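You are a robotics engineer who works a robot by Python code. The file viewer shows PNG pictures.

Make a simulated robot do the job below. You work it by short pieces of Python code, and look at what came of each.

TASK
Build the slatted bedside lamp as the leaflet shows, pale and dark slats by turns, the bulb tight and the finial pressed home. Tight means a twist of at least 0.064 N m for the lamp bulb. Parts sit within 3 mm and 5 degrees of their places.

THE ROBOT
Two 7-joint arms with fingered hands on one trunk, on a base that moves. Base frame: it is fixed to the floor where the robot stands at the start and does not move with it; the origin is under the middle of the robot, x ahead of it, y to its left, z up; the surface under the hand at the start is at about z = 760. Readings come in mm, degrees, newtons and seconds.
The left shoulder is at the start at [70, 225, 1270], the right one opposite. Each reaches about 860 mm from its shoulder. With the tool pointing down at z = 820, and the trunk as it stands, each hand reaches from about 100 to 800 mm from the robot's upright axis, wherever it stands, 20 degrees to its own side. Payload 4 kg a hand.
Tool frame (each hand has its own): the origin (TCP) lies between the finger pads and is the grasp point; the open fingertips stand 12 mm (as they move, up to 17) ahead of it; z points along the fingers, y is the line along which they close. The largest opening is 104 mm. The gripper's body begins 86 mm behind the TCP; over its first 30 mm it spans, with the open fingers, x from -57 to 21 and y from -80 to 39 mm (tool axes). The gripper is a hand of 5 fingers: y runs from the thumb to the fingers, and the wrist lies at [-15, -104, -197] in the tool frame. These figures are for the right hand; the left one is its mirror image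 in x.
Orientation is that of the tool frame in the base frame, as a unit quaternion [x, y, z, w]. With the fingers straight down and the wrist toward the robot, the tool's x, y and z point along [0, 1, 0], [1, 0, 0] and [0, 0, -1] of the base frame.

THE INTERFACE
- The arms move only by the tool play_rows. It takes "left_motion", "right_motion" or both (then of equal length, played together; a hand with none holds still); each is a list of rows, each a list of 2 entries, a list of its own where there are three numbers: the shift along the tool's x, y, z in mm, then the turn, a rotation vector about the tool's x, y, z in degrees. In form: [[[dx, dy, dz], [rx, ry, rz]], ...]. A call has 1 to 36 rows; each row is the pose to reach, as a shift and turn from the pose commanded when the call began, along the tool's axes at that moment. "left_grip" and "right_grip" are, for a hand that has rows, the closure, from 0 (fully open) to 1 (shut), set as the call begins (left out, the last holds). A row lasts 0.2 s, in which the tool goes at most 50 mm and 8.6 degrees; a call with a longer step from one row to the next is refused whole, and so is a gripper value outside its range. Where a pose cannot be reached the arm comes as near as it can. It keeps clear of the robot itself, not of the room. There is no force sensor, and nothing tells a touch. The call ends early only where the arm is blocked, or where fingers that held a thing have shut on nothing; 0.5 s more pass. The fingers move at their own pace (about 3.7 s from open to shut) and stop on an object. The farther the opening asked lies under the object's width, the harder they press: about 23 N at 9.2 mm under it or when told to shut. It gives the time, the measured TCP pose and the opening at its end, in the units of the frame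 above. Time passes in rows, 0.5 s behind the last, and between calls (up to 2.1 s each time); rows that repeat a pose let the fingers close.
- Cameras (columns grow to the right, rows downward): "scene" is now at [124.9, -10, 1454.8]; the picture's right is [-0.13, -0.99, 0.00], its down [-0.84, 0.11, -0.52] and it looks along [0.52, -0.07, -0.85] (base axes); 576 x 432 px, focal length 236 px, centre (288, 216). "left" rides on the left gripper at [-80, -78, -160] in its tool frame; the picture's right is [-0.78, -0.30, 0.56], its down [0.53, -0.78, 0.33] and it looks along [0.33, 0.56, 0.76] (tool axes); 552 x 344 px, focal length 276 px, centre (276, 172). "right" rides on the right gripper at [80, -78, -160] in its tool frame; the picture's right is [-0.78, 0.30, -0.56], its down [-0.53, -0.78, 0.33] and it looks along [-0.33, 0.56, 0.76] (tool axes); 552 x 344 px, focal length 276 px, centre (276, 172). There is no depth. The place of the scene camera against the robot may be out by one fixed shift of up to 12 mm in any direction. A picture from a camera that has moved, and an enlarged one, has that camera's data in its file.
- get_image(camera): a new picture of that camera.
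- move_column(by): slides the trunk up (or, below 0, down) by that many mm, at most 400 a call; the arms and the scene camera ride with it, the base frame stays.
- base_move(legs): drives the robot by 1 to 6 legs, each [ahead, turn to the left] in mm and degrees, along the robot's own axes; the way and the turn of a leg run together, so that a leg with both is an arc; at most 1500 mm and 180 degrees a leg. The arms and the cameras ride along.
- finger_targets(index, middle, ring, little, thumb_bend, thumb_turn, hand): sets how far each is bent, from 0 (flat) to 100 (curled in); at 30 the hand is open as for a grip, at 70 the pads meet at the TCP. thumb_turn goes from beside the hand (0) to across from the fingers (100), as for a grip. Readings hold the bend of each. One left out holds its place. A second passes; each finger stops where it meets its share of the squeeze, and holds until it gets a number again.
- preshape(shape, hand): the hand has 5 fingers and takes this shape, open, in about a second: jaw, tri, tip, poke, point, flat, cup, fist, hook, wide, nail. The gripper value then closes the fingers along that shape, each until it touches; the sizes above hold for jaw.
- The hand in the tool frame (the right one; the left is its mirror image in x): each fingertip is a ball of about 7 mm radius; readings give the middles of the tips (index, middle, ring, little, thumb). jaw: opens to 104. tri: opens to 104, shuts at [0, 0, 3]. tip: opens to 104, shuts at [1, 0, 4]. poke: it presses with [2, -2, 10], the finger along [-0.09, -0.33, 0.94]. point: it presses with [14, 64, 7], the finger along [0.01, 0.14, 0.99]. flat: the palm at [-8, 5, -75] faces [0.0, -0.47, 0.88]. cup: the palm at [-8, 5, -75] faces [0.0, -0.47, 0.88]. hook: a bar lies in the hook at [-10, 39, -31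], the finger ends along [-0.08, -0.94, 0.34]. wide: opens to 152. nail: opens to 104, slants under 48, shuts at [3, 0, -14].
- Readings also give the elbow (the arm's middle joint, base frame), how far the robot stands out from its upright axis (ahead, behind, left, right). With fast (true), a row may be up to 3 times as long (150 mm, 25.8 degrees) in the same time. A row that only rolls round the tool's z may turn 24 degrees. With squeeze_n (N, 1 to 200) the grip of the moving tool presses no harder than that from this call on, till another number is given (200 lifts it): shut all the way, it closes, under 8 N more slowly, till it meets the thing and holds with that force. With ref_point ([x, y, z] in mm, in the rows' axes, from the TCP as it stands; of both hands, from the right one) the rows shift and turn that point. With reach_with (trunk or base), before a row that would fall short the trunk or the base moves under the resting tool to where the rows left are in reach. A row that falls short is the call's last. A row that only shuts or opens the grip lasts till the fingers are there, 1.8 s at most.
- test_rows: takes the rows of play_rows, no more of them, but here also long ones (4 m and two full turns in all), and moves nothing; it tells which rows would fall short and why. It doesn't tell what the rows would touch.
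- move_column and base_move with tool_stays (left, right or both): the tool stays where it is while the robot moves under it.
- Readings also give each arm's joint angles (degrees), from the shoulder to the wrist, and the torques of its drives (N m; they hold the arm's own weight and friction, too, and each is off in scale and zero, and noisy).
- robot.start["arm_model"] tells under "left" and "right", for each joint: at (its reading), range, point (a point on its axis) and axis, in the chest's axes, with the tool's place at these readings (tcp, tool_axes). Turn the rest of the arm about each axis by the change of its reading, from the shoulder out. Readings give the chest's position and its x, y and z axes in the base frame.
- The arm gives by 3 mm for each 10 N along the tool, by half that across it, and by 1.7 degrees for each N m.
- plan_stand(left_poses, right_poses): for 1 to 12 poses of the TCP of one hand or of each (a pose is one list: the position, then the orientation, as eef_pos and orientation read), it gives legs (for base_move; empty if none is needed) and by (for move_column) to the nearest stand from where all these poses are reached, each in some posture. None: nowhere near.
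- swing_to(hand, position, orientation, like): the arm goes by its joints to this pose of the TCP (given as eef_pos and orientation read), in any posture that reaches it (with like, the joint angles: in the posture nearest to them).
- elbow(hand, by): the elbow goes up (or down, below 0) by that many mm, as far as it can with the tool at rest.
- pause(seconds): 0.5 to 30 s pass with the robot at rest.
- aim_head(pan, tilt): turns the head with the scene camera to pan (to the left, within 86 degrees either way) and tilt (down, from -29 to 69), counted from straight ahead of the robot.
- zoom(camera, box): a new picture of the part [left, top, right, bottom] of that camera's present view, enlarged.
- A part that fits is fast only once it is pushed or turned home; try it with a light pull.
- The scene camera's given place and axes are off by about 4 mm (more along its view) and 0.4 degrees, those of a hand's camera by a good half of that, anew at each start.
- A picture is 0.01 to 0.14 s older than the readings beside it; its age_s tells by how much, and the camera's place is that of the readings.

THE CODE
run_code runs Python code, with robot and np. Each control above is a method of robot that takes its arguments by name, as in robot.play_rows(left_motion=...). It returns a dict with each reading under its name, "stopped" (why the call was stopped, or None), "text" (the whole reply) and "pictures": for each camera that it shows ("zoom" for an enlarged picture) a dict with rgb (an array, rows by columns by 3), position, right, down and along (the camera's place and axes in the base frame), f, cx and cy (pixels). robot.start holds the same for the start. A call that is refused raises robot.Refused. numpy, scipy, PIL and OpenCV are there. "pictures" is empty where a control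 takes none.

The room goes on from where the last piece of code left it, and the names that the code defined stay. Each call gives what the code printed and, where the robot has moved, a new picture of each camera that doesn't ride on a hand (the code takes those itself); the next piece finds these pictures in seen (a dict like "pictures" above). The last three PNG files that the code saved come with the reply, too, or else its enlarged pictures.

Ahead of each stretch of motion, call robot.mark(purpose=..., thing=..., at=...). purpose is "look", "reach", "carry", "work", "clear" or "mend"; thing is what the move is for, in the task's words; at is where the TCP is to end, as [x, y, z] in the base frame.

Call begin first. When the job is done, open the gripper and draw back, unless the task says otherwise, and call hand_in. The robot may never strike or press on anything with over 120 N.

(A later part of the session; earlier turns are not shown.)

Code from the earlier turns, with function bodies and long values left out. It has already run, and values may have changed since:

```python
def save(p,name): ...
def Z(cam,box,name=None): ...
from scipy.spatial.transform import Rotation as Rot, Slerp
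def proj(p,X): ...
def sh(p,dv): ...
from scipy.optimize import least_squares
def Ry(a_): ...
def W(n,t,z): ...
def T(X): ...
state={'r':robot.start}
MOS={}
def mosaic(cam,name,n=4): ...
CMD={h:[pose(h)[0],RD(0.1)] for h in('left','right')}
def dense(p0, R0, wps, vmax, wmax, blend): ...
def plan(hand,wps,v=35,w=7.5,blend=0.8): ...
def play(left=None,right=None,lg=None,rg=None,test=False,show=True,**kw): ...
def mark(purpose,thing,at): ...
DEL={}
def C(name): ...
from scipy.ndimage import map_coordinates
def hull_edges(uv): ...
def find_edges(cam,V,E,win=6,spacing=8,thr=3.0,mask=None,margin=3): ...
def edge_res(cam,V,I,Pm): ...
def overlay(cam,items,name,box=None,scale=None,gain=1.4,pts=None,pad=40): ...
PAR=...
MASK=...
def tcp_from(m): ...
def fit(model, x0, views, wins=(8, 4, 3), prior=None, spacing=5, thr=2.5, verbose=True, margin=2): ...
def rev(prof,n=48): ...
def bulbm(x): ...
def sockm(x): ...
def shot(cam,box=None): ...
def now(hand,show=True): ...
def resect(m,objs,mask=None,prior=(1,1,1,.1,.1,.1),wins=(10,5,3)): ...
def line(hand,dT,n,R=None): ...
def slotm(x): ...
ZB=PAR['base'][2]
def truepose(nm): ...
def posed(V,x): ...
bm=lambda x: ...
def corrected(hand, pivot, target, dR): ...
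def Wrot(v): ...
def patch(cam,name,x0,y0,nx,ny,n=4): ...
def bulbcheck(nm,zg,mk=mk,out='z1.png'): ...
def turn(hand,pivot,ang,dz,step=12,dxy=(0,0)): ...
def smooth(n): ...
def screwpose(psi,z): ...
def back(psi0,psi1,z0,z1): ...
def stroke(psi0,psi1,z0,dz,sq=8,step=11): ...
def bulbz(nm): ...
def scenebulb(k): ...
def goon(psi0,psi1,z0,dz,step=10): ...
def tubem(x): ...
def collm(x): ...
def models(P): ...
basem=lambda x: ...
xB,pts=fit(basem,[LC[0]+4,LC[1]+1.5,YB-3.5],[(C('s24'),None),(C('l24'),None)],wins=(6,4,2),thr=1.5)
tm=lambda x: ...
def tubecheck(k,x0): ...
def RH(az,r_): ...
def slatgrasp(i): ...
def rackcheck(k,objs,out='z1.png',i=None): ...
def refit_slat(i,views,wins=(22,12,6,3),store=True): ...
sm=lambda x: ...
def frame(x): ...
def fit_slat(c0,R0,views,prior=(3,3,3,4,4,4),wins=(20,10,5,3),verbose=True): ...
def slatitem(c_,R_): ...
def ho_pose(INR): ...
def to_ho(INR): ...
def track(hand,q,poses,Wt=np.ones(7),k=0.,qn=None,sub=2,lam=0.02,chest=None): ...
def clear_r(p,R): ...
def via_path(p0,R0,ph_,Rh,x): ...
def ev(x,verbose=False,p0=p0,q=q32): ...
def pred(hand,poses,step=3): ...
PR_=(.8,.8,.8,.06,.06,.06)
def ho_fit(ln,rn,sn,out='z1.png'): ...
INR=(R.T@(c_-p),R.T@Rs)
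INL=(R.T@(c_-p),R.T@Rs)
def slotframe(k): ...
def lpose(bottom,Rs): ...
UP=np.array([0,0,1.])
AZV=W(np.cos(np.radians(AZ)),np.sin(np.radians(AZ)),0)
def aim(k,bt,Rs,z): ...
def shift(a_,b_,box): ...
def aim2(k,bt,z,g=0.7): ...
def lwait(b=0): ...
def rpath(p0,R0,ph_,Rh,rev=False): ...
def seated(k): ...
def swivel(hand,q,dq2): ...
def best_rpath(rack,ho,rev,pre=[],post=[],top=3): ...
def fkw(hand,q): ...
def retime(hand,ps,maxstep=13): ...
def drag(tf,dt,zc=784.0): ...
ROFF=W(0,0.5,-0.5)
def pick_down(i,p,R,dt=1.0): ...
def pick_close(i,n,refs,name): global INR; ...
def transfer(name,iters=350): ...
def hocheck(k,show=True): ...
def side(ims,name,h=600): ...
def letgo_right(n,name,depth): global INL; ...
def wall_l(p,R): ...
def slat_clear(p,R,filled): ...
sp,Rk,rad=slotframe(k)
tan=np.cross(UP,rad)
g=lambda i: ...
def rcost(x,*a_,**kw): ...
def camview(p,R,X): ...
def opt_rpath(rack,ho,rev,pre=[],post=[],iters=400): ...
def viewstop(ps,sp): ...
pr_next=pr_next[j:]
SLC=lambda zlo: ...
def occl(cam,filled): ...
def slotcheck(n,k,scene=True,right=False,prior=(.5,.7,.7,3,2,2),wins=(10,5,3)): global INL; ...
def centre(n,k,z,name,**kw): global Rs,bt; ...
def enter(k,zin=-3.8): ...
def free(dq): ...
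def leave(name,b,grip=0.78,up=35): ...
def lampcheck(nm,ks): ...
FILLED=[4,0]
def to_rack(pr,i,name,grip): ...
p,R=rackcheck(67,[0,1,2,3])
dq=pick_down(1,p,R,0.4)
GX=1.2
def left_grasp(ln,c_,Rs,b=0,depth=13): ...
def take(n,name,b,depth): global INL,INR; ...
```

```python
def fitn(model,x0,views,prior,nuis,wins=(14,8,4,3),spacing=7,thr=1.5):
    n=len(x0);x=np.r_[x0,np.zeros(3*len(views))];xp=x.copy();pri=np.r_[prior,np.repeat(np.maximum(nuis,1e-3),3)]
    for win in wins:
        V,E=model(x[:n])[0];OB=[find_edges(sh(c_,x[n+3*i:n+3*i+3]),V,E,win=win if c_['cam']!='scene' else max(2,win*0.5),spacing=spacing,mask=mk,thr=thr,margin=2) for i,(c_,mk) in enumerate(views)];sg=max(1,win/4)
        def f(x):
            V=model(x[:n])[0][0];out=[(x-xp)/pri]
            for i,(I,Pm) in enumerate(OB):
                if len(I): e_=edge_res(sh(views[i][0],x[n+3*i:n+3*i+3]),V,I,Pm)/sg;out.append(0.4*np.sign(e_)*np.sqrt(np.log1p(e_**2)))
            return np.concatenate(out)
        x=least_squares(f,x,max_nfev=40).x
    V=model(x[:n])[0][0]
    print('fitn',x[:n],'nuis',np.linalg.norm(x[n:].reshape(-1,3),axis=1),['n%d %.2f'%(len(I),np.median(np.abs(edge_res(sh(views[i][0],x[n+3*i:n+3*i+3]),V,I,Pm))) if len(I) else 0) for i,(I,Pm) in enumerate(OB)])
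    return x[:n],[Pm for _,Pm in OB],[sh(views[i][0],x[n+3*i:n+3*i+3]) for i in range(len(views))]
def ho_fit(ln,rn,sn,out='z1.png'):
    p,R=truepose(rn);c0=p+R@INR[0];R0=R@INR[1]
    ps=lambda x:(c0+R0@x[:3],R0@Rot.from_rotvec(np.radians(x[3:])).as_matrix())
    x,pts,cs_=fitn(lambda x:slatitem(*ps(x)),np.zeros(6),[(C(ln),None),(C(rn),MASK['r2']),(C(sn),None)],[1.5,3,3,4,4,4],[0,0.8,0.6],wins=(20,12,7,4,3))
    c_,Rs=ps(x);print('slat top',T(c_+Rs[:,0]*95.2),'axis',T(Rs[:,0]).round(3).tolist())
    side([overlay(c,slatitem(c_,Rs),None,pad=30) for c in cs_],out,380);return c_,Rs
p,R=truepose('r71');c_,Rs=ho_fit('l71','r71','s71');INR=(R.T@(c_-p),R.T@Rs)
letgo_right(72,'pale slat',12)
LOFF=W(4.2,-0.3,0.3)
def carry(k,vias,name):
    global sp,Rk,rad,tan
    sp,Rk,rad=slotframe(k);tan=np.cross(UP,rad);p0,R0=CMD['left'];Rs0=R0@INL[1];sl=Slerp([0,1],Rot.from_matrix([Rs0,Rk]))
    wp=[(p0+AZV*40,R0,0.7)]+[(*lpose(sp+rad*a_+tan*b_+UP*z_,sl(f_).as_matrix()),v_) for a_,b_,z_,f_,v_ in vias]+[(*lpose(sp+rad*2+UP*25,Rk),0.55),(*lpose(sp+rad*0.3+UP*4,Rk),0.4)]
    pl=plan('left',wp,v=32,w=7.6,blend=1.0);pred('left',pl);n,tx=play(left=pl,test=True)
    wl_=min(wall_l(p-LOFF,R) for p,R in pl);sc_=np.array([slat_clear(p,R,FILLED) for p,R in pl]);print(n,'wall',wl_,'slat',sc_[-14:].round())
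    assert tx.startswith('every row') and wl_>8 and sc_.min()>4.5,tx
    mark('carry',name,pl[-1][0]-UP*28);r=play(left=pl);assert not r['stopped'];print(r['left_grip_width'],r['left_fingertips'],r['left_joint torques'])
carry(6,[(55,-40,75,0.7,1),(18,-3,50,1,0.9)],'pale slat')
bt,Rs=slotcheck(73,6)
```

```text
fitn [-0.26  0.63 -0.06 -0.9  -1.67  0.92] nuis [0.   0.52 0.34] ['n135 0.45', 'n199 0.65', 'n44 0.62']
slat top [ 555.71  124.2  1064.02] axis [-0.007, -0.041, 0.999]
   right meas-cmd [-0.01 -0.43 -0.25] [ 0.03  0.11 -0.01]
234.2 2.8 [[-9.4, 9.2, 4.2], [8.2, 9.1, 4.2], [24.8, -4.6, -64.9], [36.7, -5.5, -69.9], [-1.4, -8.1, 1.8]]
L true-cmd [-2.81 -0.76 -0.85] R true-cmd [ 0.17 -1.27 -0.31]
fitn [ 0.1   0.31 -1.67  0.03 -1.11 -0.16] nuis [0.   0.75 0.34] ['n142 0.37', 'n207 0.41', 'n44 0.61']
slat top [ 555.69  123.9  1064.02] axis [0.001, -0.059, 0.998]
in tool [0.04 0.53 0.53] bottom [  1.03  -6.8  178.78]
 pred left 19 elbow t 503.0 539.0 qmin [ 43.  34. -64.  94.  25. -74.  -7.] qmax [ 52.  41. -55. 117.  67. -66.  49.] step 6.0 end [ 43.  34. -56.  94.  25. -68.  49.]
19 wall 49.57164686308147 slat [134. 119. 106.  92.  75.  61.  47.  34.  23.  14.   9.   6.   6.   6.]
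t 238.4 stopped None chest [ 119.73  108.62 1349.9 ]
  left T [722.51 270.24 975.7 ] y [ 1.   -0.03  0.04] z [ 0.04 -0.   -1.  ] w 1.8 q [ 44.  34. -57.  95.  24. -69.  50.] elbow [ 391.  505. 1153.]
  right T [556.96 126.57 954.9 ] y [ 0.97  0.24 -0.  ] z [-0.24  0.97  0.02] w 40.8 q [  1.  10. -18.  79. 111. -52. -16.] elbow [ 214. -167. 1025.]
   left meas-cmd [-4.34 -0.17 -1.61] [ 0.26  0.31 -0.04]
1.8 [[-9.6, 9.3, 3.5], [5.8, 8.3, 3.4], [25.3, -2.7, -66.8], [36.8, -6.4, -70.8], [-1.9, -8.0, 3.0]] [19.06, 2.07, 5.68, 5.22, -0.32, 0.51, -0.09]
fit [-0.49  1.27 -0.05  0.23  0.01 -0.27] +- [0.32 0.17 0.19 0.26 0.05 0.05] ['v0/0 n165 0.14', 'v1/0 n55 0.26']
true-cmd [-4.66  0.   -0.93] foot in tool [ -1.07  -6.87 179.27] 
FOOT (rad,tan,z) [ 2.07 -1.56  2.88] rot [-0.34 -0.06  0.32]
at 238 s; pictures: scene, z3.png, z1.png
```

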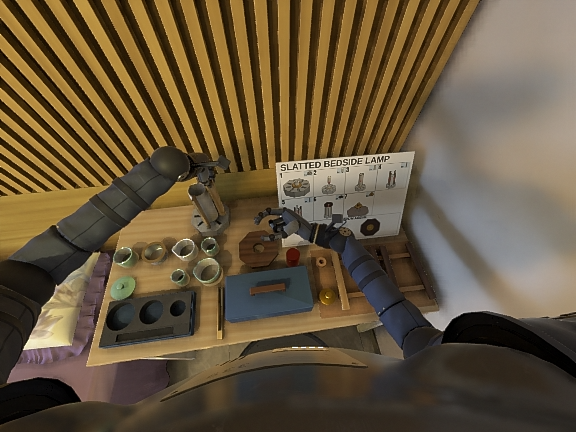

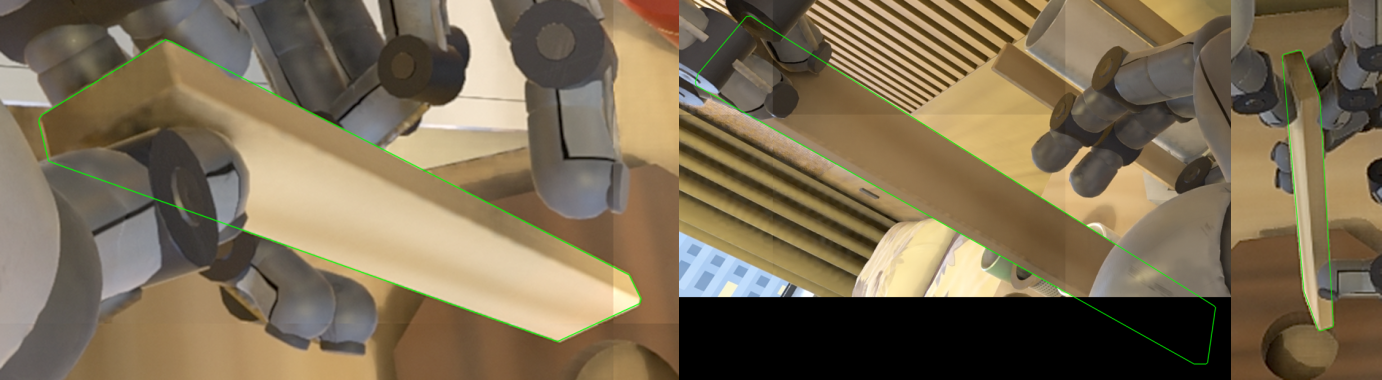

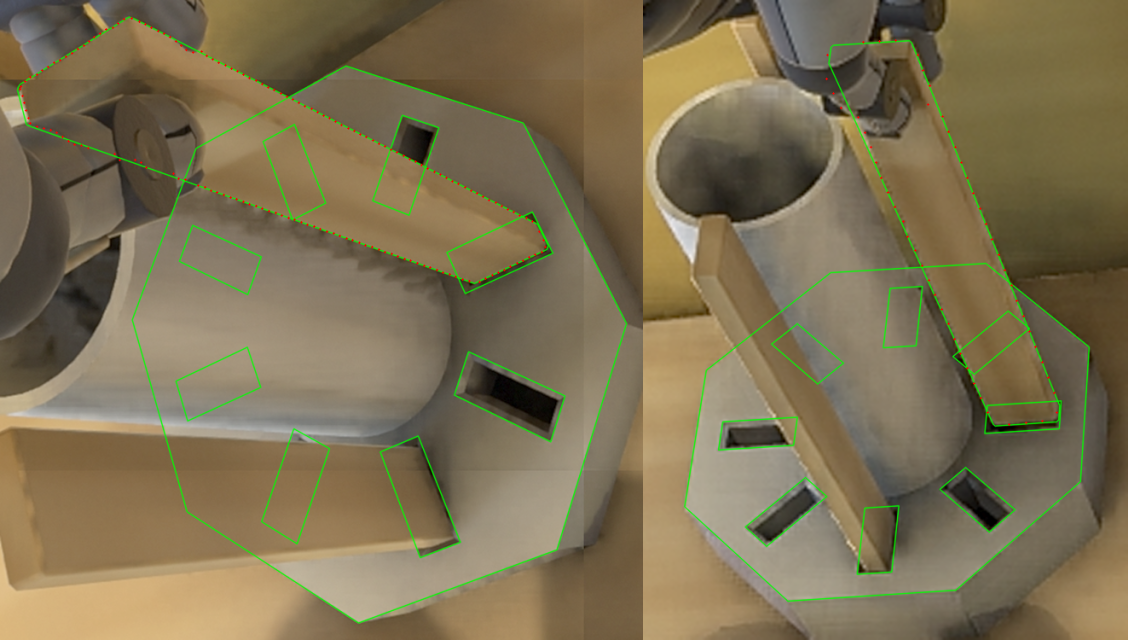

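```python
def insert(n,k,name,zend=-25.0,**kw):
    global bt,Rs
    for j in range(3):
        if np.linalg.norm((bt-sp)[:2])<1.1 and bt[2]<ZB+4: break
        centre(n+j,k,1.0,name,**kw)
    assert np.linalg.norm((bt-sp)[:2])<1.3
    tq,dq=enter(k);bt,Rs=slotcheck(n+3,k,**kw)
    assert free(dq) and bt[2]<ZB-2.5,'not in'
    p0,R0=CMD['left'];dz=bt[2]-(ZB+zend)
    wp=[(p0-UP*(dz-4),R0),(p0-UP*dz,R0,0.5)] if dz>8 else [(p0-UP*dz,R0,0.5)]
    r=play(left=plan('left',wp,v=4.5,blend=0.3),show=False);print('seat dq',np.array(r['left_joint torques'])-tq)
insert(74,6,'pale slat')
Z('scene',[175,160,255,240],'z2.png');
```

```text
left meas-cmd [-5.29 -0.13  0.04] [ 0.15  0.4  -0.13]
239.2 [19.25, 2.93, 5.5, 5.06, -0.24, 0.54, -0.13]
fit [-0.01  0.36  0.09  7.9   0.2   0.82] +- [0.31 0.16 0.19 0.31 0.05 0.04] ['v0/0 n160 0.12', 'v1/0 n54 0.24']
true-cmd [-5.57  0.01  0.04] foot in tool [  1.12  -6.31 179.29] 
FOOT (rad,tan,z) [-1.75 -0.26  2.  ] rot [0.23 0.69 7.71]
   left meas-cmd [-3.74  0.5  -0.94] [0.12 0.3  0.38]
240.1 [18.16, 2.77, 6.08, 5.44, -0.25, 0.58, -0.04]
fit [-0.11 -0.04  0.02 -0.11 -0.2  -0.13] +- [0.33 0.14 0.22 0.33 0.05 0.04] ['v0/0 n163 0.18', 'v1/0 n56 0.21']
true-cmd [-4.17  0.45  0.15] foot in tool [  0.71  -6.87 179.38] 
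FOOT (rad,tan,z) [0.64 1.28 0.99] rot [-0.04 -0.15  0.4 ]
   left meas-cmd [-3.99  1.26 -1.06] [-0.1   0.27  0.37]
240.8 [18.21, 3.4, 5.93, 5.28, -0.27, 0.58, -0.05]
fit [-0.56  0.11  0.22 -1.86 -0.26  0.47] +- [0.33 0.14 0.22 0.31 0.05 0.04] ['v0/0 n167 0.14', 'v1/0 n56 0.16']
true-cmd [-4.6   0.17 -0.24] foot in tool [  1.98  -7.61 179.88] 
FOOT (rad,tan,z) [-0.66 -1.12  0.06] rot [-0.3   0.35 -2.  ]
Traceback (most recent call last):
  File "code107", line 13, in <module>
    insert(74,6,'pale slat')
    ~~~~~~^^^^^^^^^^^^^^^^^^
  File "code107", line 7, in insert
    assert np.linalg.norm((bt-sp)[:2])<1.3
           ^^^^^^^^^^^^^^^^^^^^^^^^^^^^^^^
AssertionError
at 241 s; pictures: scene, z1.png
```

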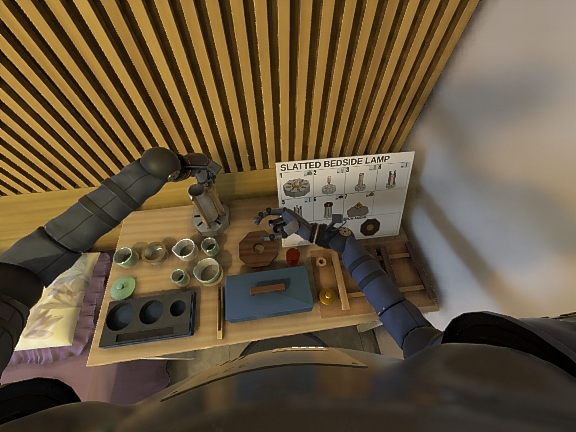

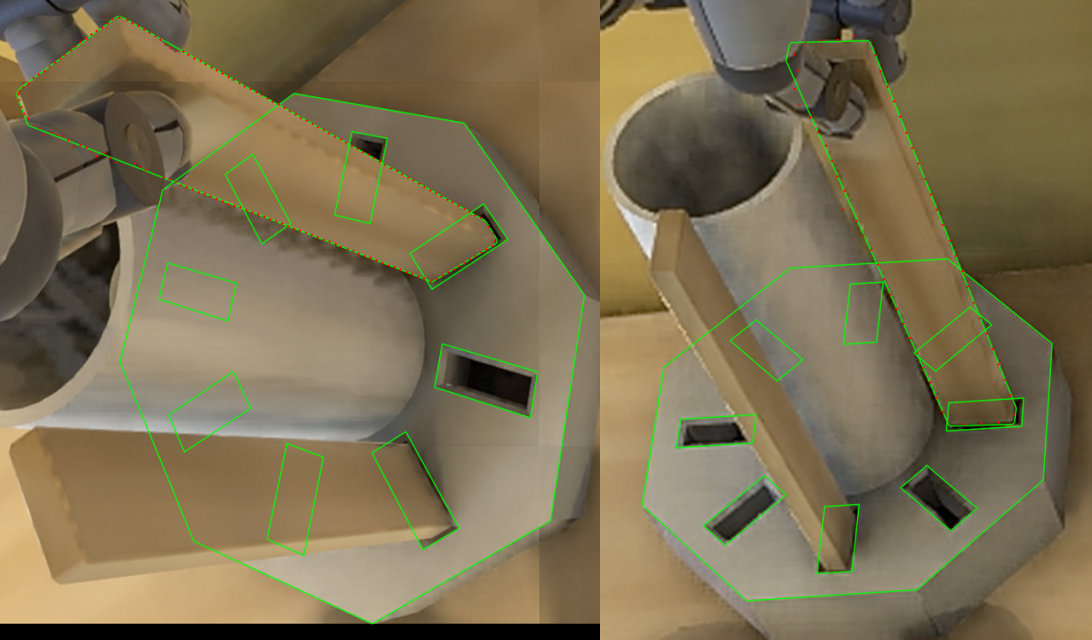

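```python
def insert(n,k,name,zend=-25.0,tol=1.35,**kw):
    global bt,Rs
    ok=lambda:np.linalg.norm((bt-sp)[:2])<tol and bt[2]<ZB+4 and np.degrees(Rot.from_matrix(Rs@Rk.T).magnitude())<3.2
    for j in range(3):
        if ok(): break
        centre(n+j,k,1.0,name,**kw)
    assert ok()
    tq,dq=enter(k);bt,Rs=slotcheck(n+3,k,**kw)
    assert free(dq) and bt[2]<ZB-2.5,'not in'
    p0,R0=CMD['left'];dz=bt[2]-(ZB+zend)
    wp=[(p0-UP*(dz-4),R0),(p0-UP*dz,R0,0.5)] if dz>8 else [(p0-UP*dz,R0,0.5)]
    r=play(left=plan('left',wp,v=4.5,blend=0.3),show=False);print('seat dq',np.array(r['left_joint torques'])-tq,r['left_fingertips'])
print(state['r']['left_fingertips'])
insert(77,6,'pale slat')
Z('scene',[175,160,255,240],'z2.png');
```

```text
[[-10.7, 8.3, 3.8], [6.2, 8.1, 3.0], [25.3, -2.7, -66.8], [36.8, -6.4, -70.8], [-3.1, -8.6, 2.7]]
   left meas-cmd [-5.19  2.02  0.11] [-0.1   0.27  0.46]
enter dq [ 0.05 -0.92 -0.16 -0.31  0.01  0.06 -0.07]
fit [-0.32 -0.11  0.19 -0.38  0.03 -0.13] +- [0.34 0.15 0.22 0.41 0.18 0.13] ['v0/0 n151 0.15', 'v1/0 n51 0.20']
true-cmd [-4.83  0.61 -0.03] foot in tool [  1.71  -7.32 180.22] 
FOOT (rad,tan,z) [-0.19 -0.41 -3.92] rot [-0.27  0.16 -2.27]
   left meas-cmd [-3.88 -1.74  0.19] [-0.18  0.19  0.37]
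seat dq [-0.92 -0.3  -0.78 -0.36  0.11 -0.19 -0.05] [[-11.4, 8.7, 4.8], [6.2, 8.1, 3.0], [25.3, -2.7, -66.8], [36.8, -6.4, -70.8], [-3.1, -8.6, 2.7]]
at 243 s; pictures: scene, z1.png, z2.png
```

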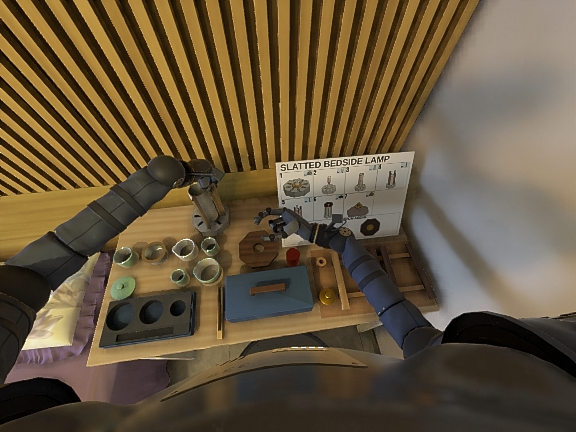

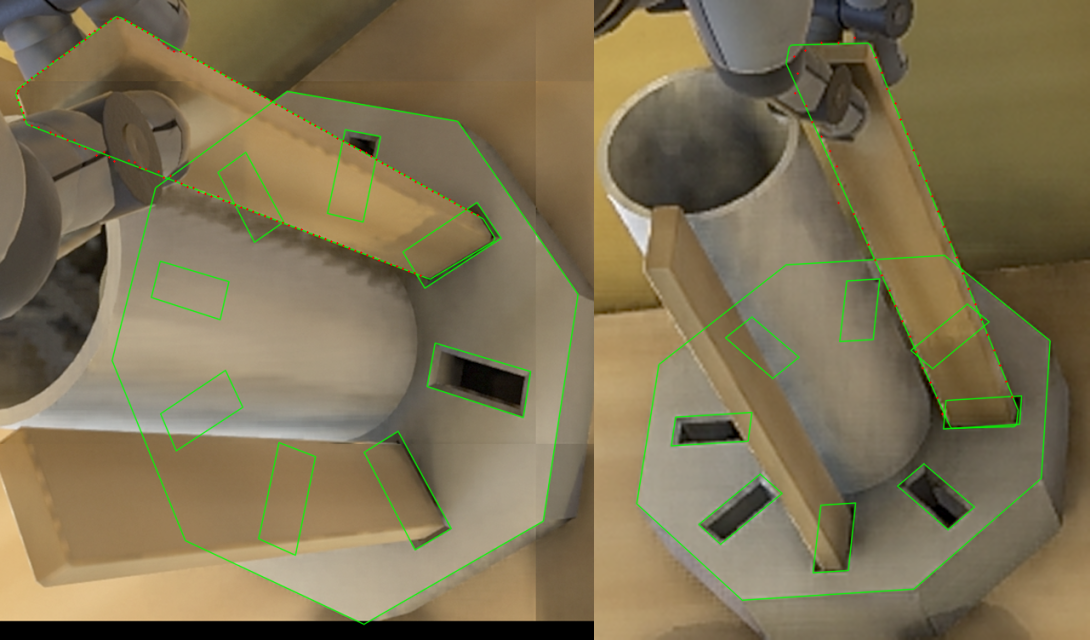

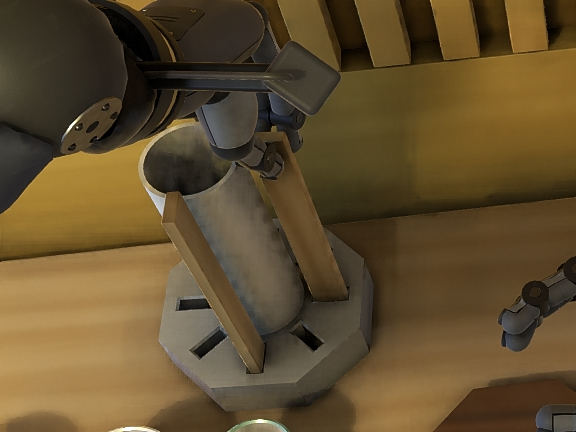

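```python
leave('pale slat',0);FILLED=[4,0,6]
refit_slat(0,[(C('r68'),MASK['r2'])],wins=(20,10,5,3))
pg,Rg=slatgrasp(0);pr_next=retime('right',opt_rpath((pg+UP*40,Rg),CMD['right'],True,iters=500))
to_rack(pr_next,0,'pale slat',0.72)
p,R=rackcheck(81,[0,2,3]);Z('scene',[175,160,255,240],'z2.png');save(shot('right'),'z3.png')
```

```text
pred left 15 elbow t 509.0 537.0 qmin [ 43.  35. -62.  91.  29. -71.  -5.] qmax [ 58.  41. -57. 115.  72. -58.  40.] step 6.0 end [ 58.  35. -62. 115.  72. -71.  -5.]
t 246.9 stopped None chest [ 119.6   108.81 1349.7 ]
  left T [ 558.41  130.8  1097.1 ] y [ 0.26 -0.96 -0.  ] z [-0.  0. -1.] w 23.9 q [ 58.  35. -62. 116.  71. -71.  -4.] elbow [ 426.  508. 1203.]
  right T [557.67 126.56 955.3 ] y [ 0.97  0.24 -0.  ] z [-0.24  0.97  0.02] w 40.8 q [  1.  10. -18.  79. 111. -52. -16.] elbow [ 214. -167. 1025.]
   left meas-cmd [-2.79  0.8  -1.2 ] [0.11 0.02 0.15]
fit [444.24 -99.28  -0.81] +- [0.04 0.04 0.04] ['v0/0 n131 1.17']
rpath 31.8 (23, 304, -226, -283, 27, 22, np.float64(9.0), array([ -10.,    9.,  -31.,  106.,  -30., -112.,  116.])) [  0.41   0.95  34.39  -4.64 913.52 960.1   25.81  15.54   5.77   2.02 -14.11  13.16]
 pred right 28 elbow t -229.0 -161.0 qmin [ -12.   10.  -32.   80.  -29. -112.  -16.] qmax [  1.  22. -10. 120. 111. -28. 119.] step 14.0 end [  -9.   10.  -32.  101.  -29. -108.  119.]
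t 253.0 stopped None chest [ 119.64  108.51 1349.3 ]
  left T [ 558.77  131.15 1097.2 ] y [ 0.26 -0.96 -0.  ] z [-0.  0. -1.] w 23.9 q [ 58.  35. -62. 116.  71. -71.  -4.] elbow [ 426.  508. 1203.]
  right T [430.62 -98.79 798.3 ] y [-0.01 -1.   -0.  ] z [-0.  0. -1.] w 30.6 q [  -8.   11.  -33.  101.  -26. -109.  120.] elbow [ 162. -170. 1026.]
   right meas-cmd [ 1.37 -0.22  0.5 ] [0.22 0.13 0.02]
[[9.5, 22.0, 4.0], [-8.9, 21.7, 3.9], [-24.5, -7.1, -54.4], [-36.0, -8.3, -62.1], [0.2, -23.8, 2.8]]
[-0.6   0.6   0.41  0.04 -0.03 -0.15] true [428.83 -98.81 795.77] true-cmd [-0.41 -0.24 -2.03] [0.26 0.32 0.37]
at 253 s; pictures: scene, z1.png, z2.png, z3.png
```

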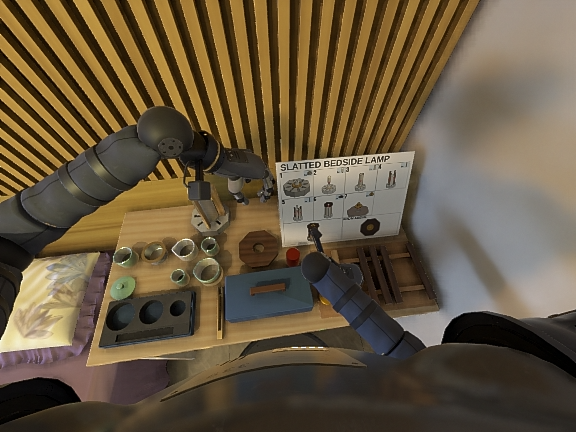

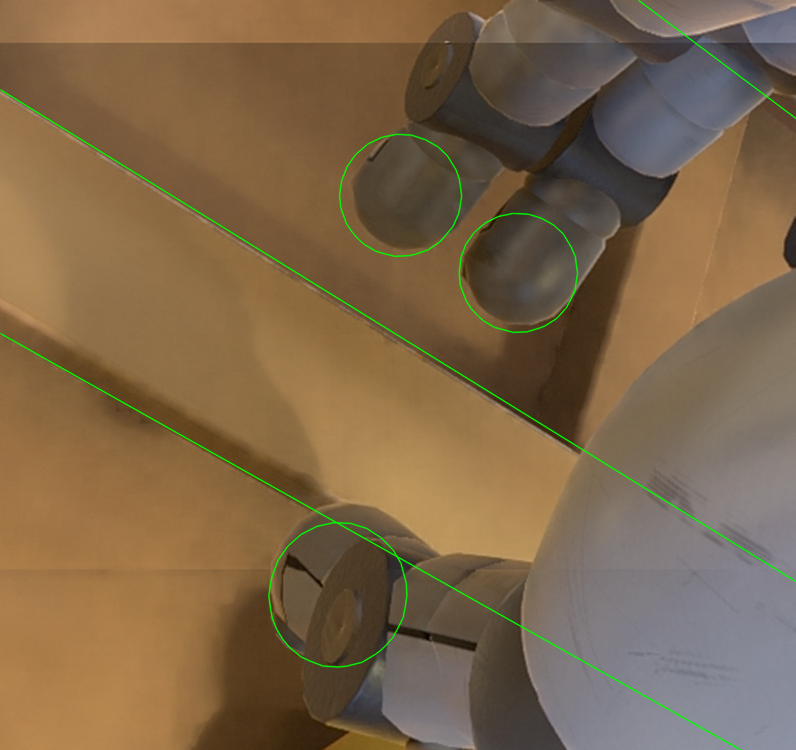

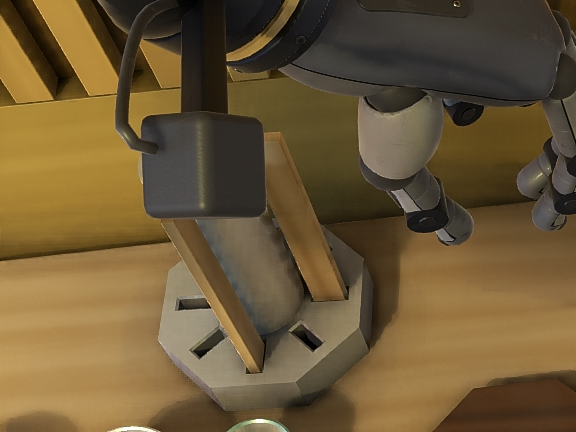

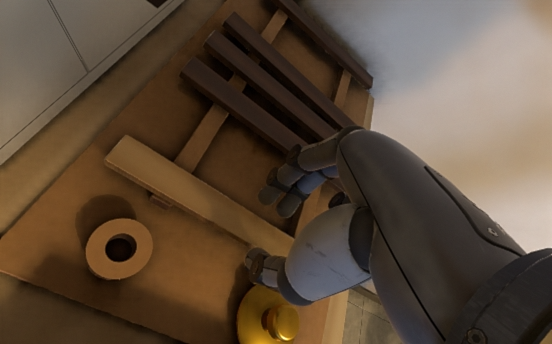

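```python
mosaic('right','r81')
PAR['sl'][16:19]=[439.6,-267.3,-3.0]
DEL['r81']=resect(MOS['r81'],['leaf','sl2','sl3','sl7'],MASK['r2'],prior=(1,1,1,.07,.07,.07));p,R=truepose('r81');print(DEL['r81'],T(p-CMD['right'][0]))
refit_slat(0,[(C('r81'),MASK['r2'])],wins=(20,10,5,3))
for i in(2,3,4): refit_slat(i,[(C('r81'),MASK['r2'])],wins=(4,3),store=False)
M=models(PAR);overlay(C('r81'),[M['sl%d'%j] for j in(0,2,3,4,7)]+[M['leaf']],'z2.png',box=[200,0,1600,1376],gain=1.7)
if abs(T(p-CMD['right'][0])[2]+0.7)<1.5:
    dq=pick_down(0,p,R,0.2)
    if dq[3]>-1.2: pick_close(0,82,[2,3],'pale slat')
```

```text
[-1.41 -0.19 -0.64 -0.04 -0.06  0.05] [ 1.07  0.24 -1.6 ]
fit [443.66 -98.65  -1.5 ] +- [0.04 0.03 0.03] ['v0/0 n152 0.14']
fit [ 441.87 -195.46   -0.64] +- [0.08 0.11 0.11] ['v0/0 n69 0.41']
fit [ 441.93 -231.6    -1.11] +- [0.08 0.05 0.06] ['v0/0 n112 0.08']
fit [ 440.15 -267.28   -2.97] +- [0.09 0.05 0.06] ['v0/0 n128 0.28']
   right meas-cmd [ 1.37 -1.03  1.7 ] [0.04 0.2  0.1 ]
dq [-0.12  0.63 -0.21  0.06 -0.08 -0.01 -0.04] [[9.5, 22.0, 4.0], [-8.9, 21.7, 3.9]]
   right meas-cmd [ 1.47 -1.01  1.8 ] [0.04 0.2  0.1 ]
18.1 [[8.6, 14.6, 4.1], [-7.9, 14.3, 4.1], [-24.7, -6.4, -62.0], [-35.5, -6.6, -68.1], [-0.1, -18.1, 1.9]]
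   right meas-cmd [0.68 1.1  0.8 ] [0.04 0.2  0.1 ]
18.1 [[8.6, 14.6, 4.1], [-7.9, 14.3, 4.1], [-25.3, -3.9, -65.9], [-36.8, -5.9, -70.5], [-0.1, -18.1, 1.9]]
[ 0.06 -0.56  0.67 -0.02 -0.02  0.08] true [427.18 -99.07 824.35] true-cmd [-0.42 -0.78  1.25] [0.03 0.16 0.06]
fit [-0.43 -0.61 -0.5   2.    0.42 -2.2 ] +- [0.15 0.29 0.66 1.19 0.34 0.15] ['v0/0 n196 0.06']
[14.58  0.22  4.3 ] [ 2.    0.44 -1.2 ]
at 257 s; pictures: scene, z2.png, z1.png
```

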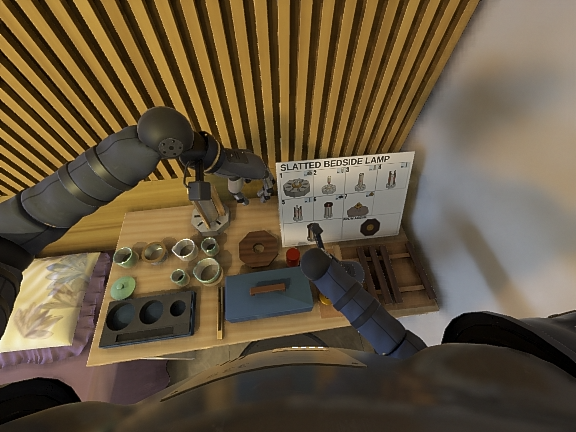

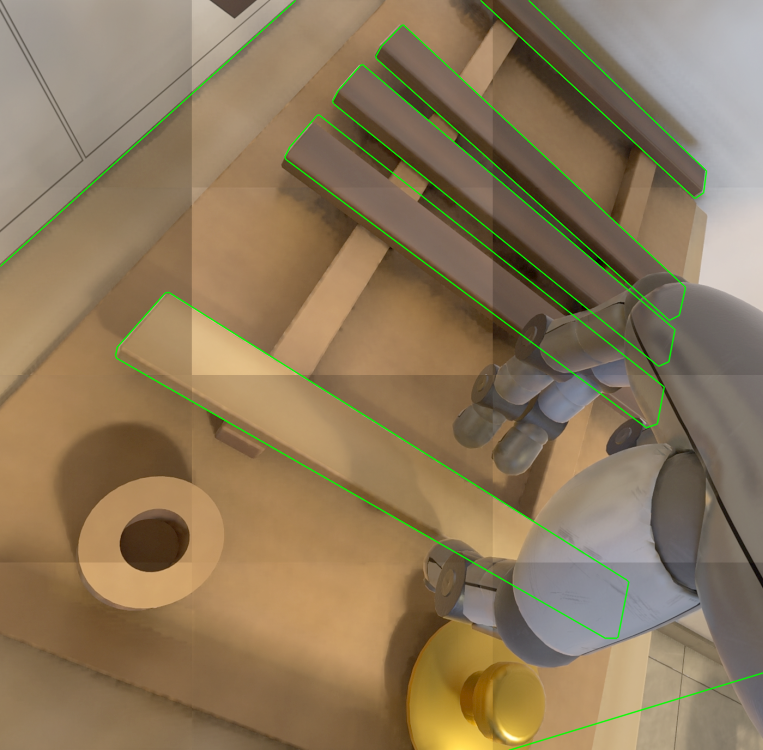

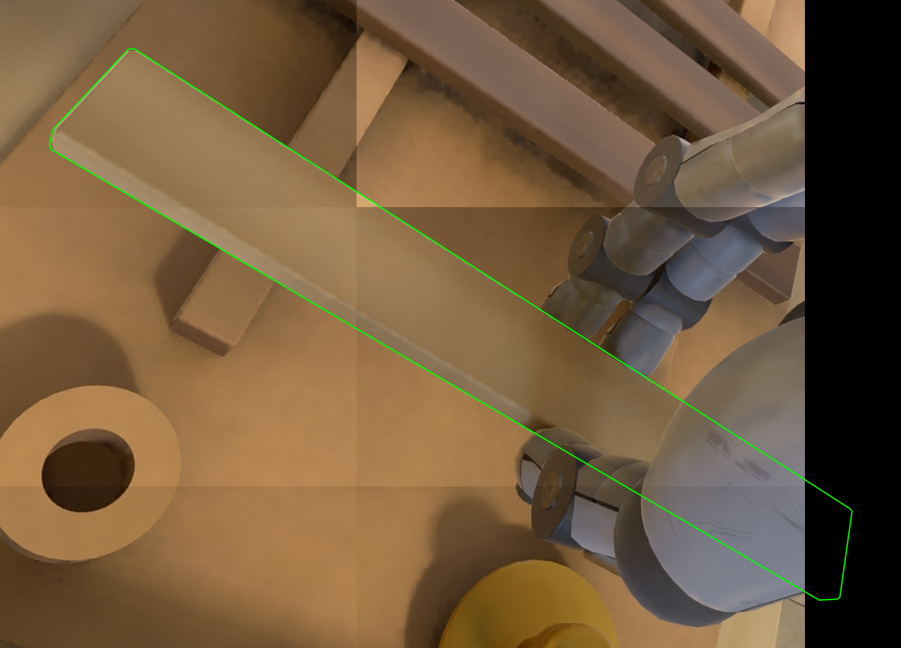

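```python
GX=1.4;LSQ=9
def take(n,name,b,depth,ztol=2.0):
    global INR,INL
    ln,rn,sn=hocheck(n);c_,Rs=ho_fit(ln,rn,sn)
    pg,Rg=left_grasp(ln,c_,Rs,b,depth);assert np.linalg.norm((pg-CMD['left'][0])[:2])<9
    pl=plan('left',[(pg+Rs[:,0]*(depth+10),Rg),(pg,Rg,0.8)],v=14,blend=0.5)
    mark('reach',name,pg);r=play(left=pl,show=False)
    p,R=truepose(rn);INR=(R.T@(c_-p),R.T@Rs)
    ln,rn,sn=hocheck(n+1);c_,Rs=ho_fit(ln,rn,sn)
    pg,Rg=left_grasp(ln,c_,Rs,b,depth);d_=pg-CMD['left'][0];print('centring',T(d_));assert np.linalg.norm(d_)<5
    if abs(d_[2])<ztol: d_[2]=0
    tg=(CMD['left'][0]+0.7*d_,CMD['left'][1]) if np.linalg.norm(d_)>1.0 else tuple(CMD['left'])
    r=play(left=[tg]*5,lg=1,squeeze_n=LSQ,show=False);print(r['t'],r['left_grip_width'],r['left_fingertips'])
    ln,rn,sn=hocheck(n+2);c_,Rs=ho_fit(ln,rn,sn,'z1.png');p,R=truepose(rn);INR=(R.T@(c_-p),R.T@Rs)
    p,R=truepose(ln);v=R.T@(c_+Rs[:,0]*(95.2-depth)-p);print('in tool',v)
    side([g(Z('right',[40,60,200,190])['rgb']),g(Z('left',[230,170,340,270])['rgb'])],'z2.png',400)
    assert r['left_grip_width']<7 and abs(v[0]-GX)<2 and abs(v[1]+0.5)<3 and v[2]-3.6<ztol+0.5
    letgo_right(n+3,name,depth)
transfer('pale slat',400)
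take(83,'pale slat',0,11)
carry(2,[(-70,108,75,0.55,1),(8,68,70,0.85,1),(10,14,50,1,0.9)],'pale slat')
bt,Rs=slotcheck(87,2)
```

```text
rpath 20.0 (23, 297, -232, -256, 26, 13, np.float64(7.0), array([ -0.,   7., -14.,  79., 107., -55., -17.])) [  0.32   0.76  14.63  33.27 875.46 926.67 -16.57  26.4   -3.44 -10.59   4.74  26.48]
t 262.4 stopped None chest [ 119.14  109.25 1350.5 ]
  left T [ 558.78  131.05 1097.2 ] y [ 0.26 -0.96 -0.  ] z [-0.  0. -1.] w 23.9 q [ 57.  35. -62. 116.  71. -71.  -4.] elbow [ 430.  510. 1206.]
  right T [559.66 127.54 955.2 ] y [0.97 0.22 0.01] z [-0.22  0.97  0.01] w 18.1 q [  2.  12. -20.  79. 114. -50. -18.] elbow [ 219. -172. 1026.]
   right meas-cmd [1.63 1.3  0.02] [-0.23  0.33 -0.15]
[[8.6, 14.6, 4.1], [-7.9, 14.3, 4.1], [-25.3, -3.9, -65.9], [-36.8, -5.9, -70.5], [-0.1, -18.1, 1.9]]
L true-cmd [-3.65  0.06 -0.1 ] R true-cmd [ 2.73 -0.57 -1.27]
fitn [-0.07  1.04 -0.16  0.28 -0.24 -0.16] nuis [0.   1.21 0.73] ['n108 0.41', 'n229 0.19', 'n45 0.42']
slat top [ 559.46  129.96 1063.63] axis [0.007, 0.003, 1.0]
   left meas-cmd [-4.03 -0.94 -0.05] [0.04 0.12 0.03]
L true-cmd [-4.54 -1.12  0.44] R true-cmd [ 2.53 -0.62 -1.27]
fitn [ 0.1   0.25  0.13 -0.62 -0.07  0.  ] nuis [0.   1.4  0.63] ['n132 0.40', 'n222 0.45', 'n46 0.60']
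slat top [ 559.17  129.7  1063.73] axis [0.008, 0.002, 1.0]
centring [ 0.58  0.93 -0.44]
   left meas-cmd [-3.93 -0.12  0.35] [0.01 0.23 0.15]
266.0 2.9 [[-8.8, 6.7, 3.4], [7.6, 7.0, 3.6], [25.3, -5.8, -64.1], [36.1, -7.7, -68.5], [-1.0, -11.0, 3.4]]
L true-cmd [-3.65 -0.2  -0.11] R true-cmd [ 2.55 -0.45 -1.28]
fitn [-1.37 -0.44  0.22 -1.12 -0.07  0.03] nuis [0.   1.14 0.54] ['n129 0.43', 'n206 0.34', 'n46 0.70']
slat top [ 559.84  129.93 1062.26] axis [0.008, 0.002, 1.0]
in tool [ 1.29 -0.63  4.97]
   right meas-cmd [1.52 1.38 0.12] [-0.34  0.31 -0.03]
267.8 2.9 [[-8.8, 6.7, 3.4], [8.1, 7.8, 4.1], [25.3, -5.2, -65.3], [37.5, -5.9, -70.1], [-1.0, -11.0, 3.4]]
L true-cmd [-3.61 -0.28 -0.21] R true-cmd [ 2.56 -0.52 -1.19]
fitn [-0.63 -1.61 -0.52 -1.87 -0.39  0.88] nuis [0.   0.9  0.61] ['n130 0.38', 'n215 0.15', 'n44 0.79']
slat top [ 559.96  129.81 1061.7 ] axis [-0.006, -0.008, 1.0]
in tool [ 1.53 -0.63  5.43] bottom [  4.71  -2.37 184.79]
 pred left 19 elbow t 510.0 605.0 qmin [ 44.  35. -64.  92.  35. -67.  -9.] qmax [ 53.  58. -51. 118.  71. -61.  43.] step 6.0 end [ 44.  44. -54.  92.  35. -62.  43.]
19 wall 42.030255041426585 slat [109.  84.  61.  42.  30.  27.  29.  30.  18.  11.   8.   6.   6.   6.]
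t 272.1 stopped None chest [ 118.59  109.58 1349.7 ]
  left T [728.55 359.86 982.9 ] y [ 1. -0.  0.] z [ 0.   -0.02 -1.  ] w 1.6 q [ 44.  45. -55.  93.  36. -62.  44.] elbow [ 368.  555. 1186.]
  right T [559.43 127.71 955.3 ] y [0.97 0.22 0.01] z [-0.23  0.97  0.  ] w 42.0 q [  1.  12. -20.  80. 114. -50. -18.] elbow [ 216. -175. 1025.]
   left meas-cmd [-4.33  0.39 -0.37] [-0.03  0.4   0.23]
1.6 [[-8.9, 6.2, 5.7], [8.1, 9.1, 3.7], [24.7, -4.3, -65.4], [37.5, -5.9, -70.1], [-0.1, -9.9, 3.2]] [18.48, 4.27, 6.33, 4.58, -0.28, 0.46, -0.06]
fit [ 0.39 -0.33  0.37 -0.33 -0.34  1.08] +- [0.38 0.2  0.19 0.36 0.06 0.08] ['v0/0 n101 0.85', 'v1/0 n45 0.79']
true-cmd [-4.52  0.69 -0.87] foot in tool [  8.41  -2.86 184.3 ] 
FOOT (rad,tan,z) [4.4  2.1  3.86] rot [ 0.67 -1.1  -0.07]
at 272 s; pictures: scene, z2.png, z3.png, z1.png
```

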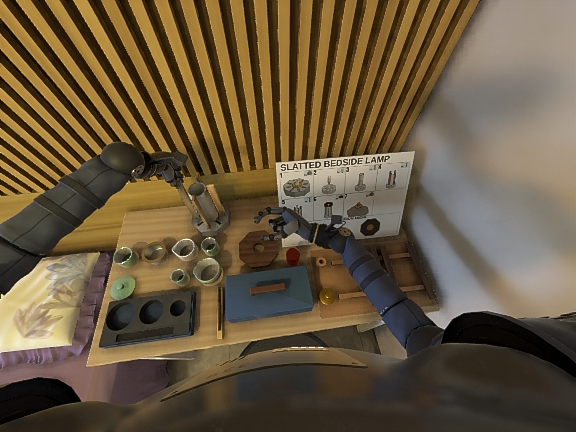

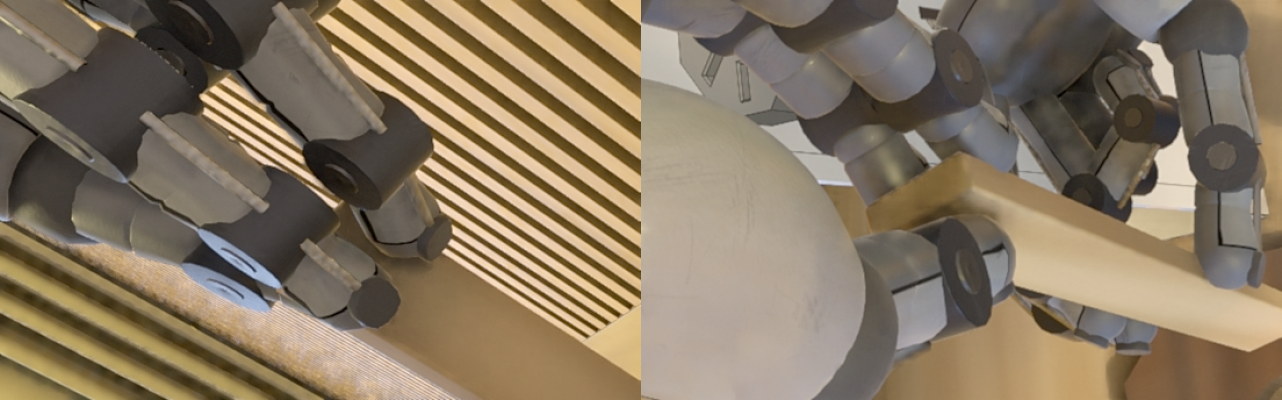

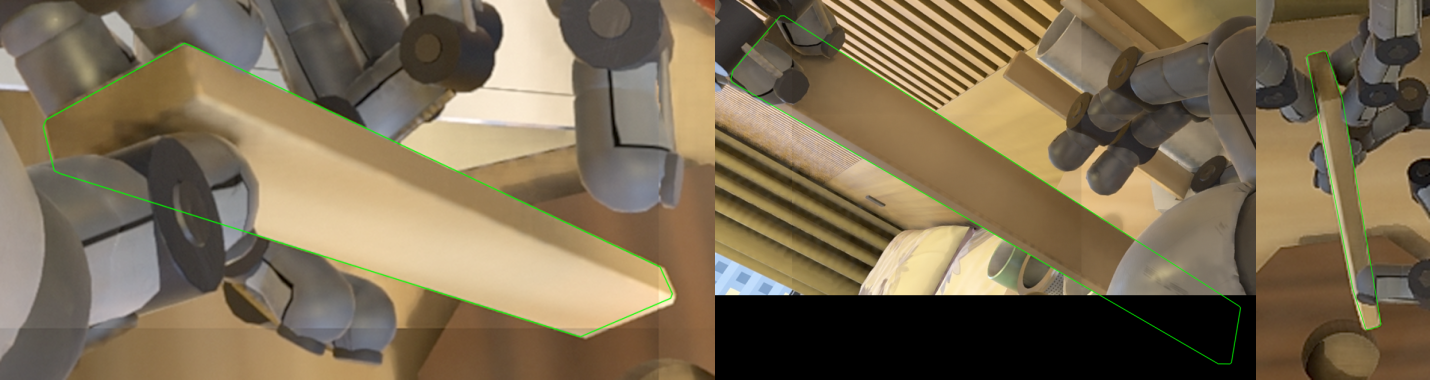

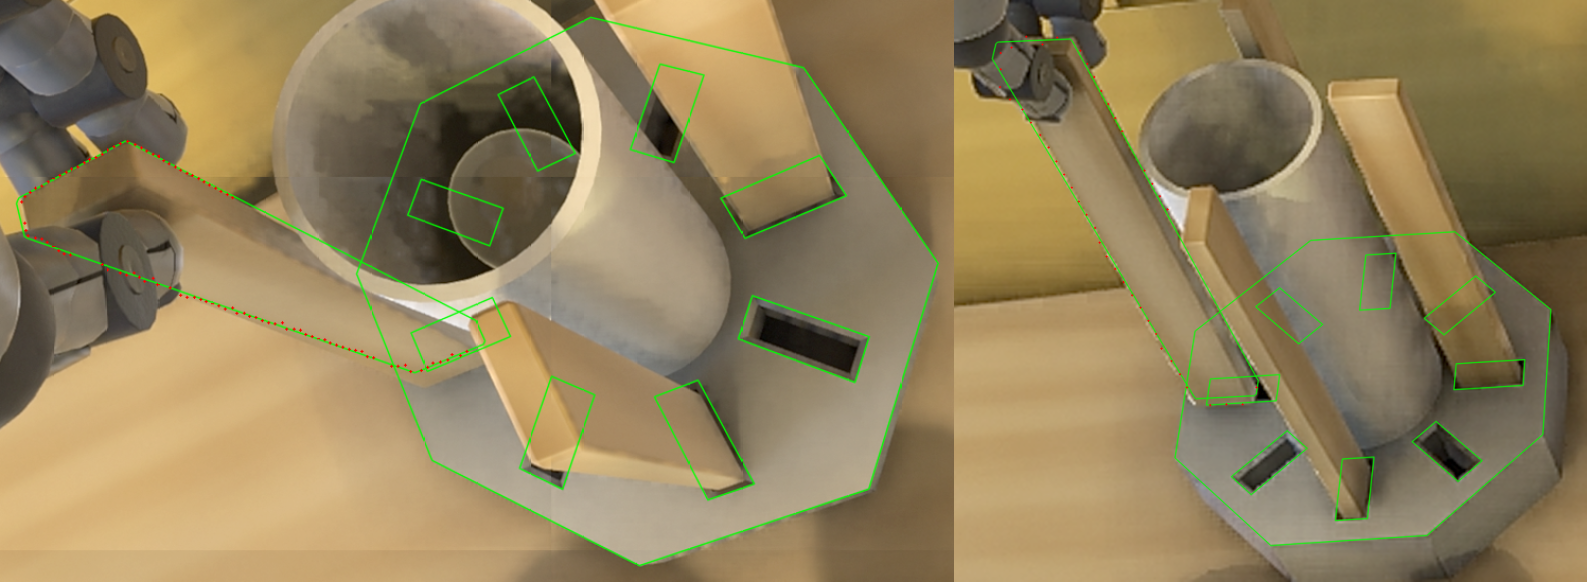

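```python
def edge_score(cam,V,mk):
    uv=proj(cam,V);P=[];N=[];Lb=[]
    for e,(i,j) in enumerate(hull_edges(uv)):
        dv=uv[j]-uv[i];ln=np.linalg.norm(dv)
        if ln<12: continue
        n=int(ln/9)
        for s_ in(np.arange(n)+.5)/n:
            p=uv[i]+dv*s_
            if mk is None or mk(p,V[i]+(V[j]-V[i])*s_): P.append(p);N.append([-dv[1]/ln,dv[0]/ln])
    if not P: return 0
    P=np.array(P);N=np.array(N);smp=lambda Q:np.stack([map_coordinates(cam['rgb'][...,c],[Q[:,1]-.5,Q[:,0]-.5],order=1,output=float) for c in range(3)],1)
    return np.sum(np.minimum(np.linalg.norm(smp(P+2*N)-smp(P-2*N),axis=1),18)-6)
def slotcheck(n,k,scene=True,right=False,prior=(.5,.8,.8,4,2,2),wins=(6,4,3),fresh=True):
    global INL
    ln,sn,rn='l%d'%n,'s%d'%n,'r%d'%n;vs=[ln]+[sn]*scene+[rn]*right
    if fresh:
        patch('left',ln,245,130,2,2);m=MOS[ln];m2=patch('left','tmp',245,258,2,1);m['rgb'][1208:]=m2['rgb'][1208:]
        if scene: patch('scene',sn,150,150,1,1)
        if right: u=proj(shot('right'),slotframe(k)[0]+UP*70);patch('right',rn,int(np.clip(u[0]-138,0,276)),int(np.clip(u[1]-86,0,172)),2,2)
    for v in vs: DEL[v]=resect(MOS[v],['base'],occl(C(v),FILLED+[k]),prior=PR_,wins=(4,2) if v[0]=='s' else (7,4,2))
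    p,R=truepose(ln);c0=p+R@INL[0];R0=R@INL[1];pv=c0+R0[:,0]*85;views=[(C(v),occl(C(v),FILLED)) for v in vs]
    def ps(x): Rn=R0@Rot.from_rotvec(np.radians(x[3:])).as_matrix();return pv+R0@x[:3]-Rn[:,0]*85,Rn
    G=[np.array([0,0,0,0,a_,b_]) for a_ in np.arange(-3,3.1,0.33) for b_ in np.arange(-3,3.1,0.33)]
    sc_=[sum(edge_score(c_,slatitem(*ps(x))[0][0],mk) for c_,mk in views)-8*(x@x) for x in G];x0=G[int(np.argmax(sc_))]
    x,pts=fit(lambda x:slatitem(*ps(x)),x0,views,prior=prior,wins=wins,spacing=6,thr=1.5)
    c_,Rs=ps(x);INL=(R.T@(c_-p),R.T@Rs);sp,Rk,rad=slotframe(k);bt=c_-Rs[:,0]*95.2;tan=np.cross(UP,rad);B=np.stack([rad,tan,UP])
    print('true-cmd',T(p-CMD['left'][0]),'foot in tool',INL[0]-INL[1][:,0]*95.2,'\nFOOT (rad,tan,z)',B@(bt-sp),'rot',B@np.degrees(Rot.from_matrix(Rs@Rk.T).as_rotvec()))
    side([overlay(C(v),slatitem(c_,Rs)+basem(xB),None,pad=15,pts=pt) for v,pt in zip(vs,pts)],'z1.png',640);return bt,Rs
bt,Rs=slotcheck(87,2,fresh=False)
```

```text
fit [ 0.31  0.47 -0.35 -0.44 -1.43 -0.17] +- [0.37 0.19 0.19 0.33 0.05 0.07] ['v0/0 n110 0.17', 'v1/0 n50 0.98']
true-cmd [-4.52  0.69 -0.86] foot in tool [  7.68  -7.75 183.89] 
FOOT (rad,tan,z) [3.41 6.94 4.28] rot [ 2.1  -0.93 -0.5 ]
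at 272 s; pictures: z1.png
```

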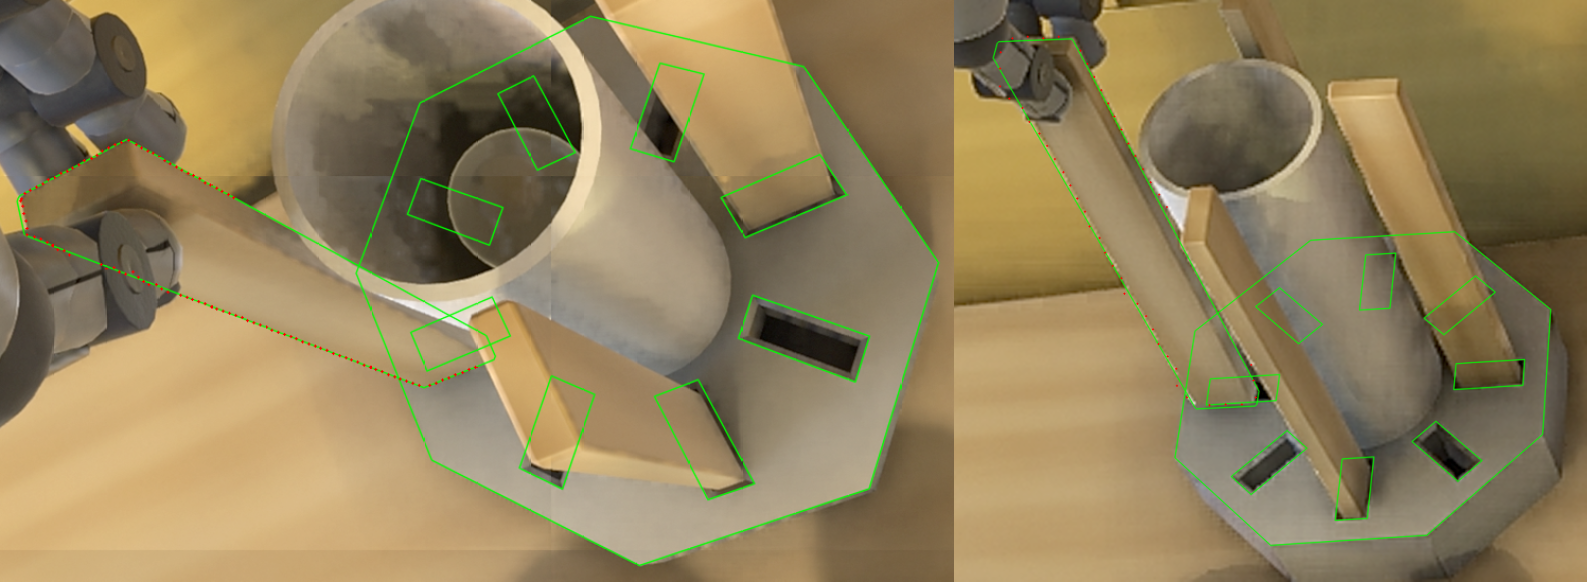

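```python
centre(88,2,1.5,'pale slat')
def footview(*nms): side([overlay(C(v),slatitem(bt+Rs[:,0]*95.2,Rs),None,box=[*(proj(C(v),sp)-(70 if v[0]!='s' else 28)),*(proj(C(v),sp)+(70 if v[0]!='s' else 28))],gain=1.8) for v in nms],'z2.png',500)
footview('l88','s88')
```

```text
left meas-cmd [-5.69  1.49 -0.74] [ 0.35 -0.01  0.34]
272.9 [17.68, 4.99, 5.98, 4.23, -0.16, 0.65, -0.15]
fit [-0.4  -0.01  0.03 -0.64 -1.39 -1.51] +- [0.37 0.2  0.2  0.36 0.06 0.08] ['v0/0 n100 0.40', 'v1/0 n38 0.55']
true-cmd [-4.17  0.53  0.21] foot in tool [  3.27 -12.42 184.14] 
FOOT (rad,tan,z) [-3.65  2.82  2.42] rot [ 1.02  1.15 -0.61]
at 273 s; pictures: scene, z1.png, z2.png
```

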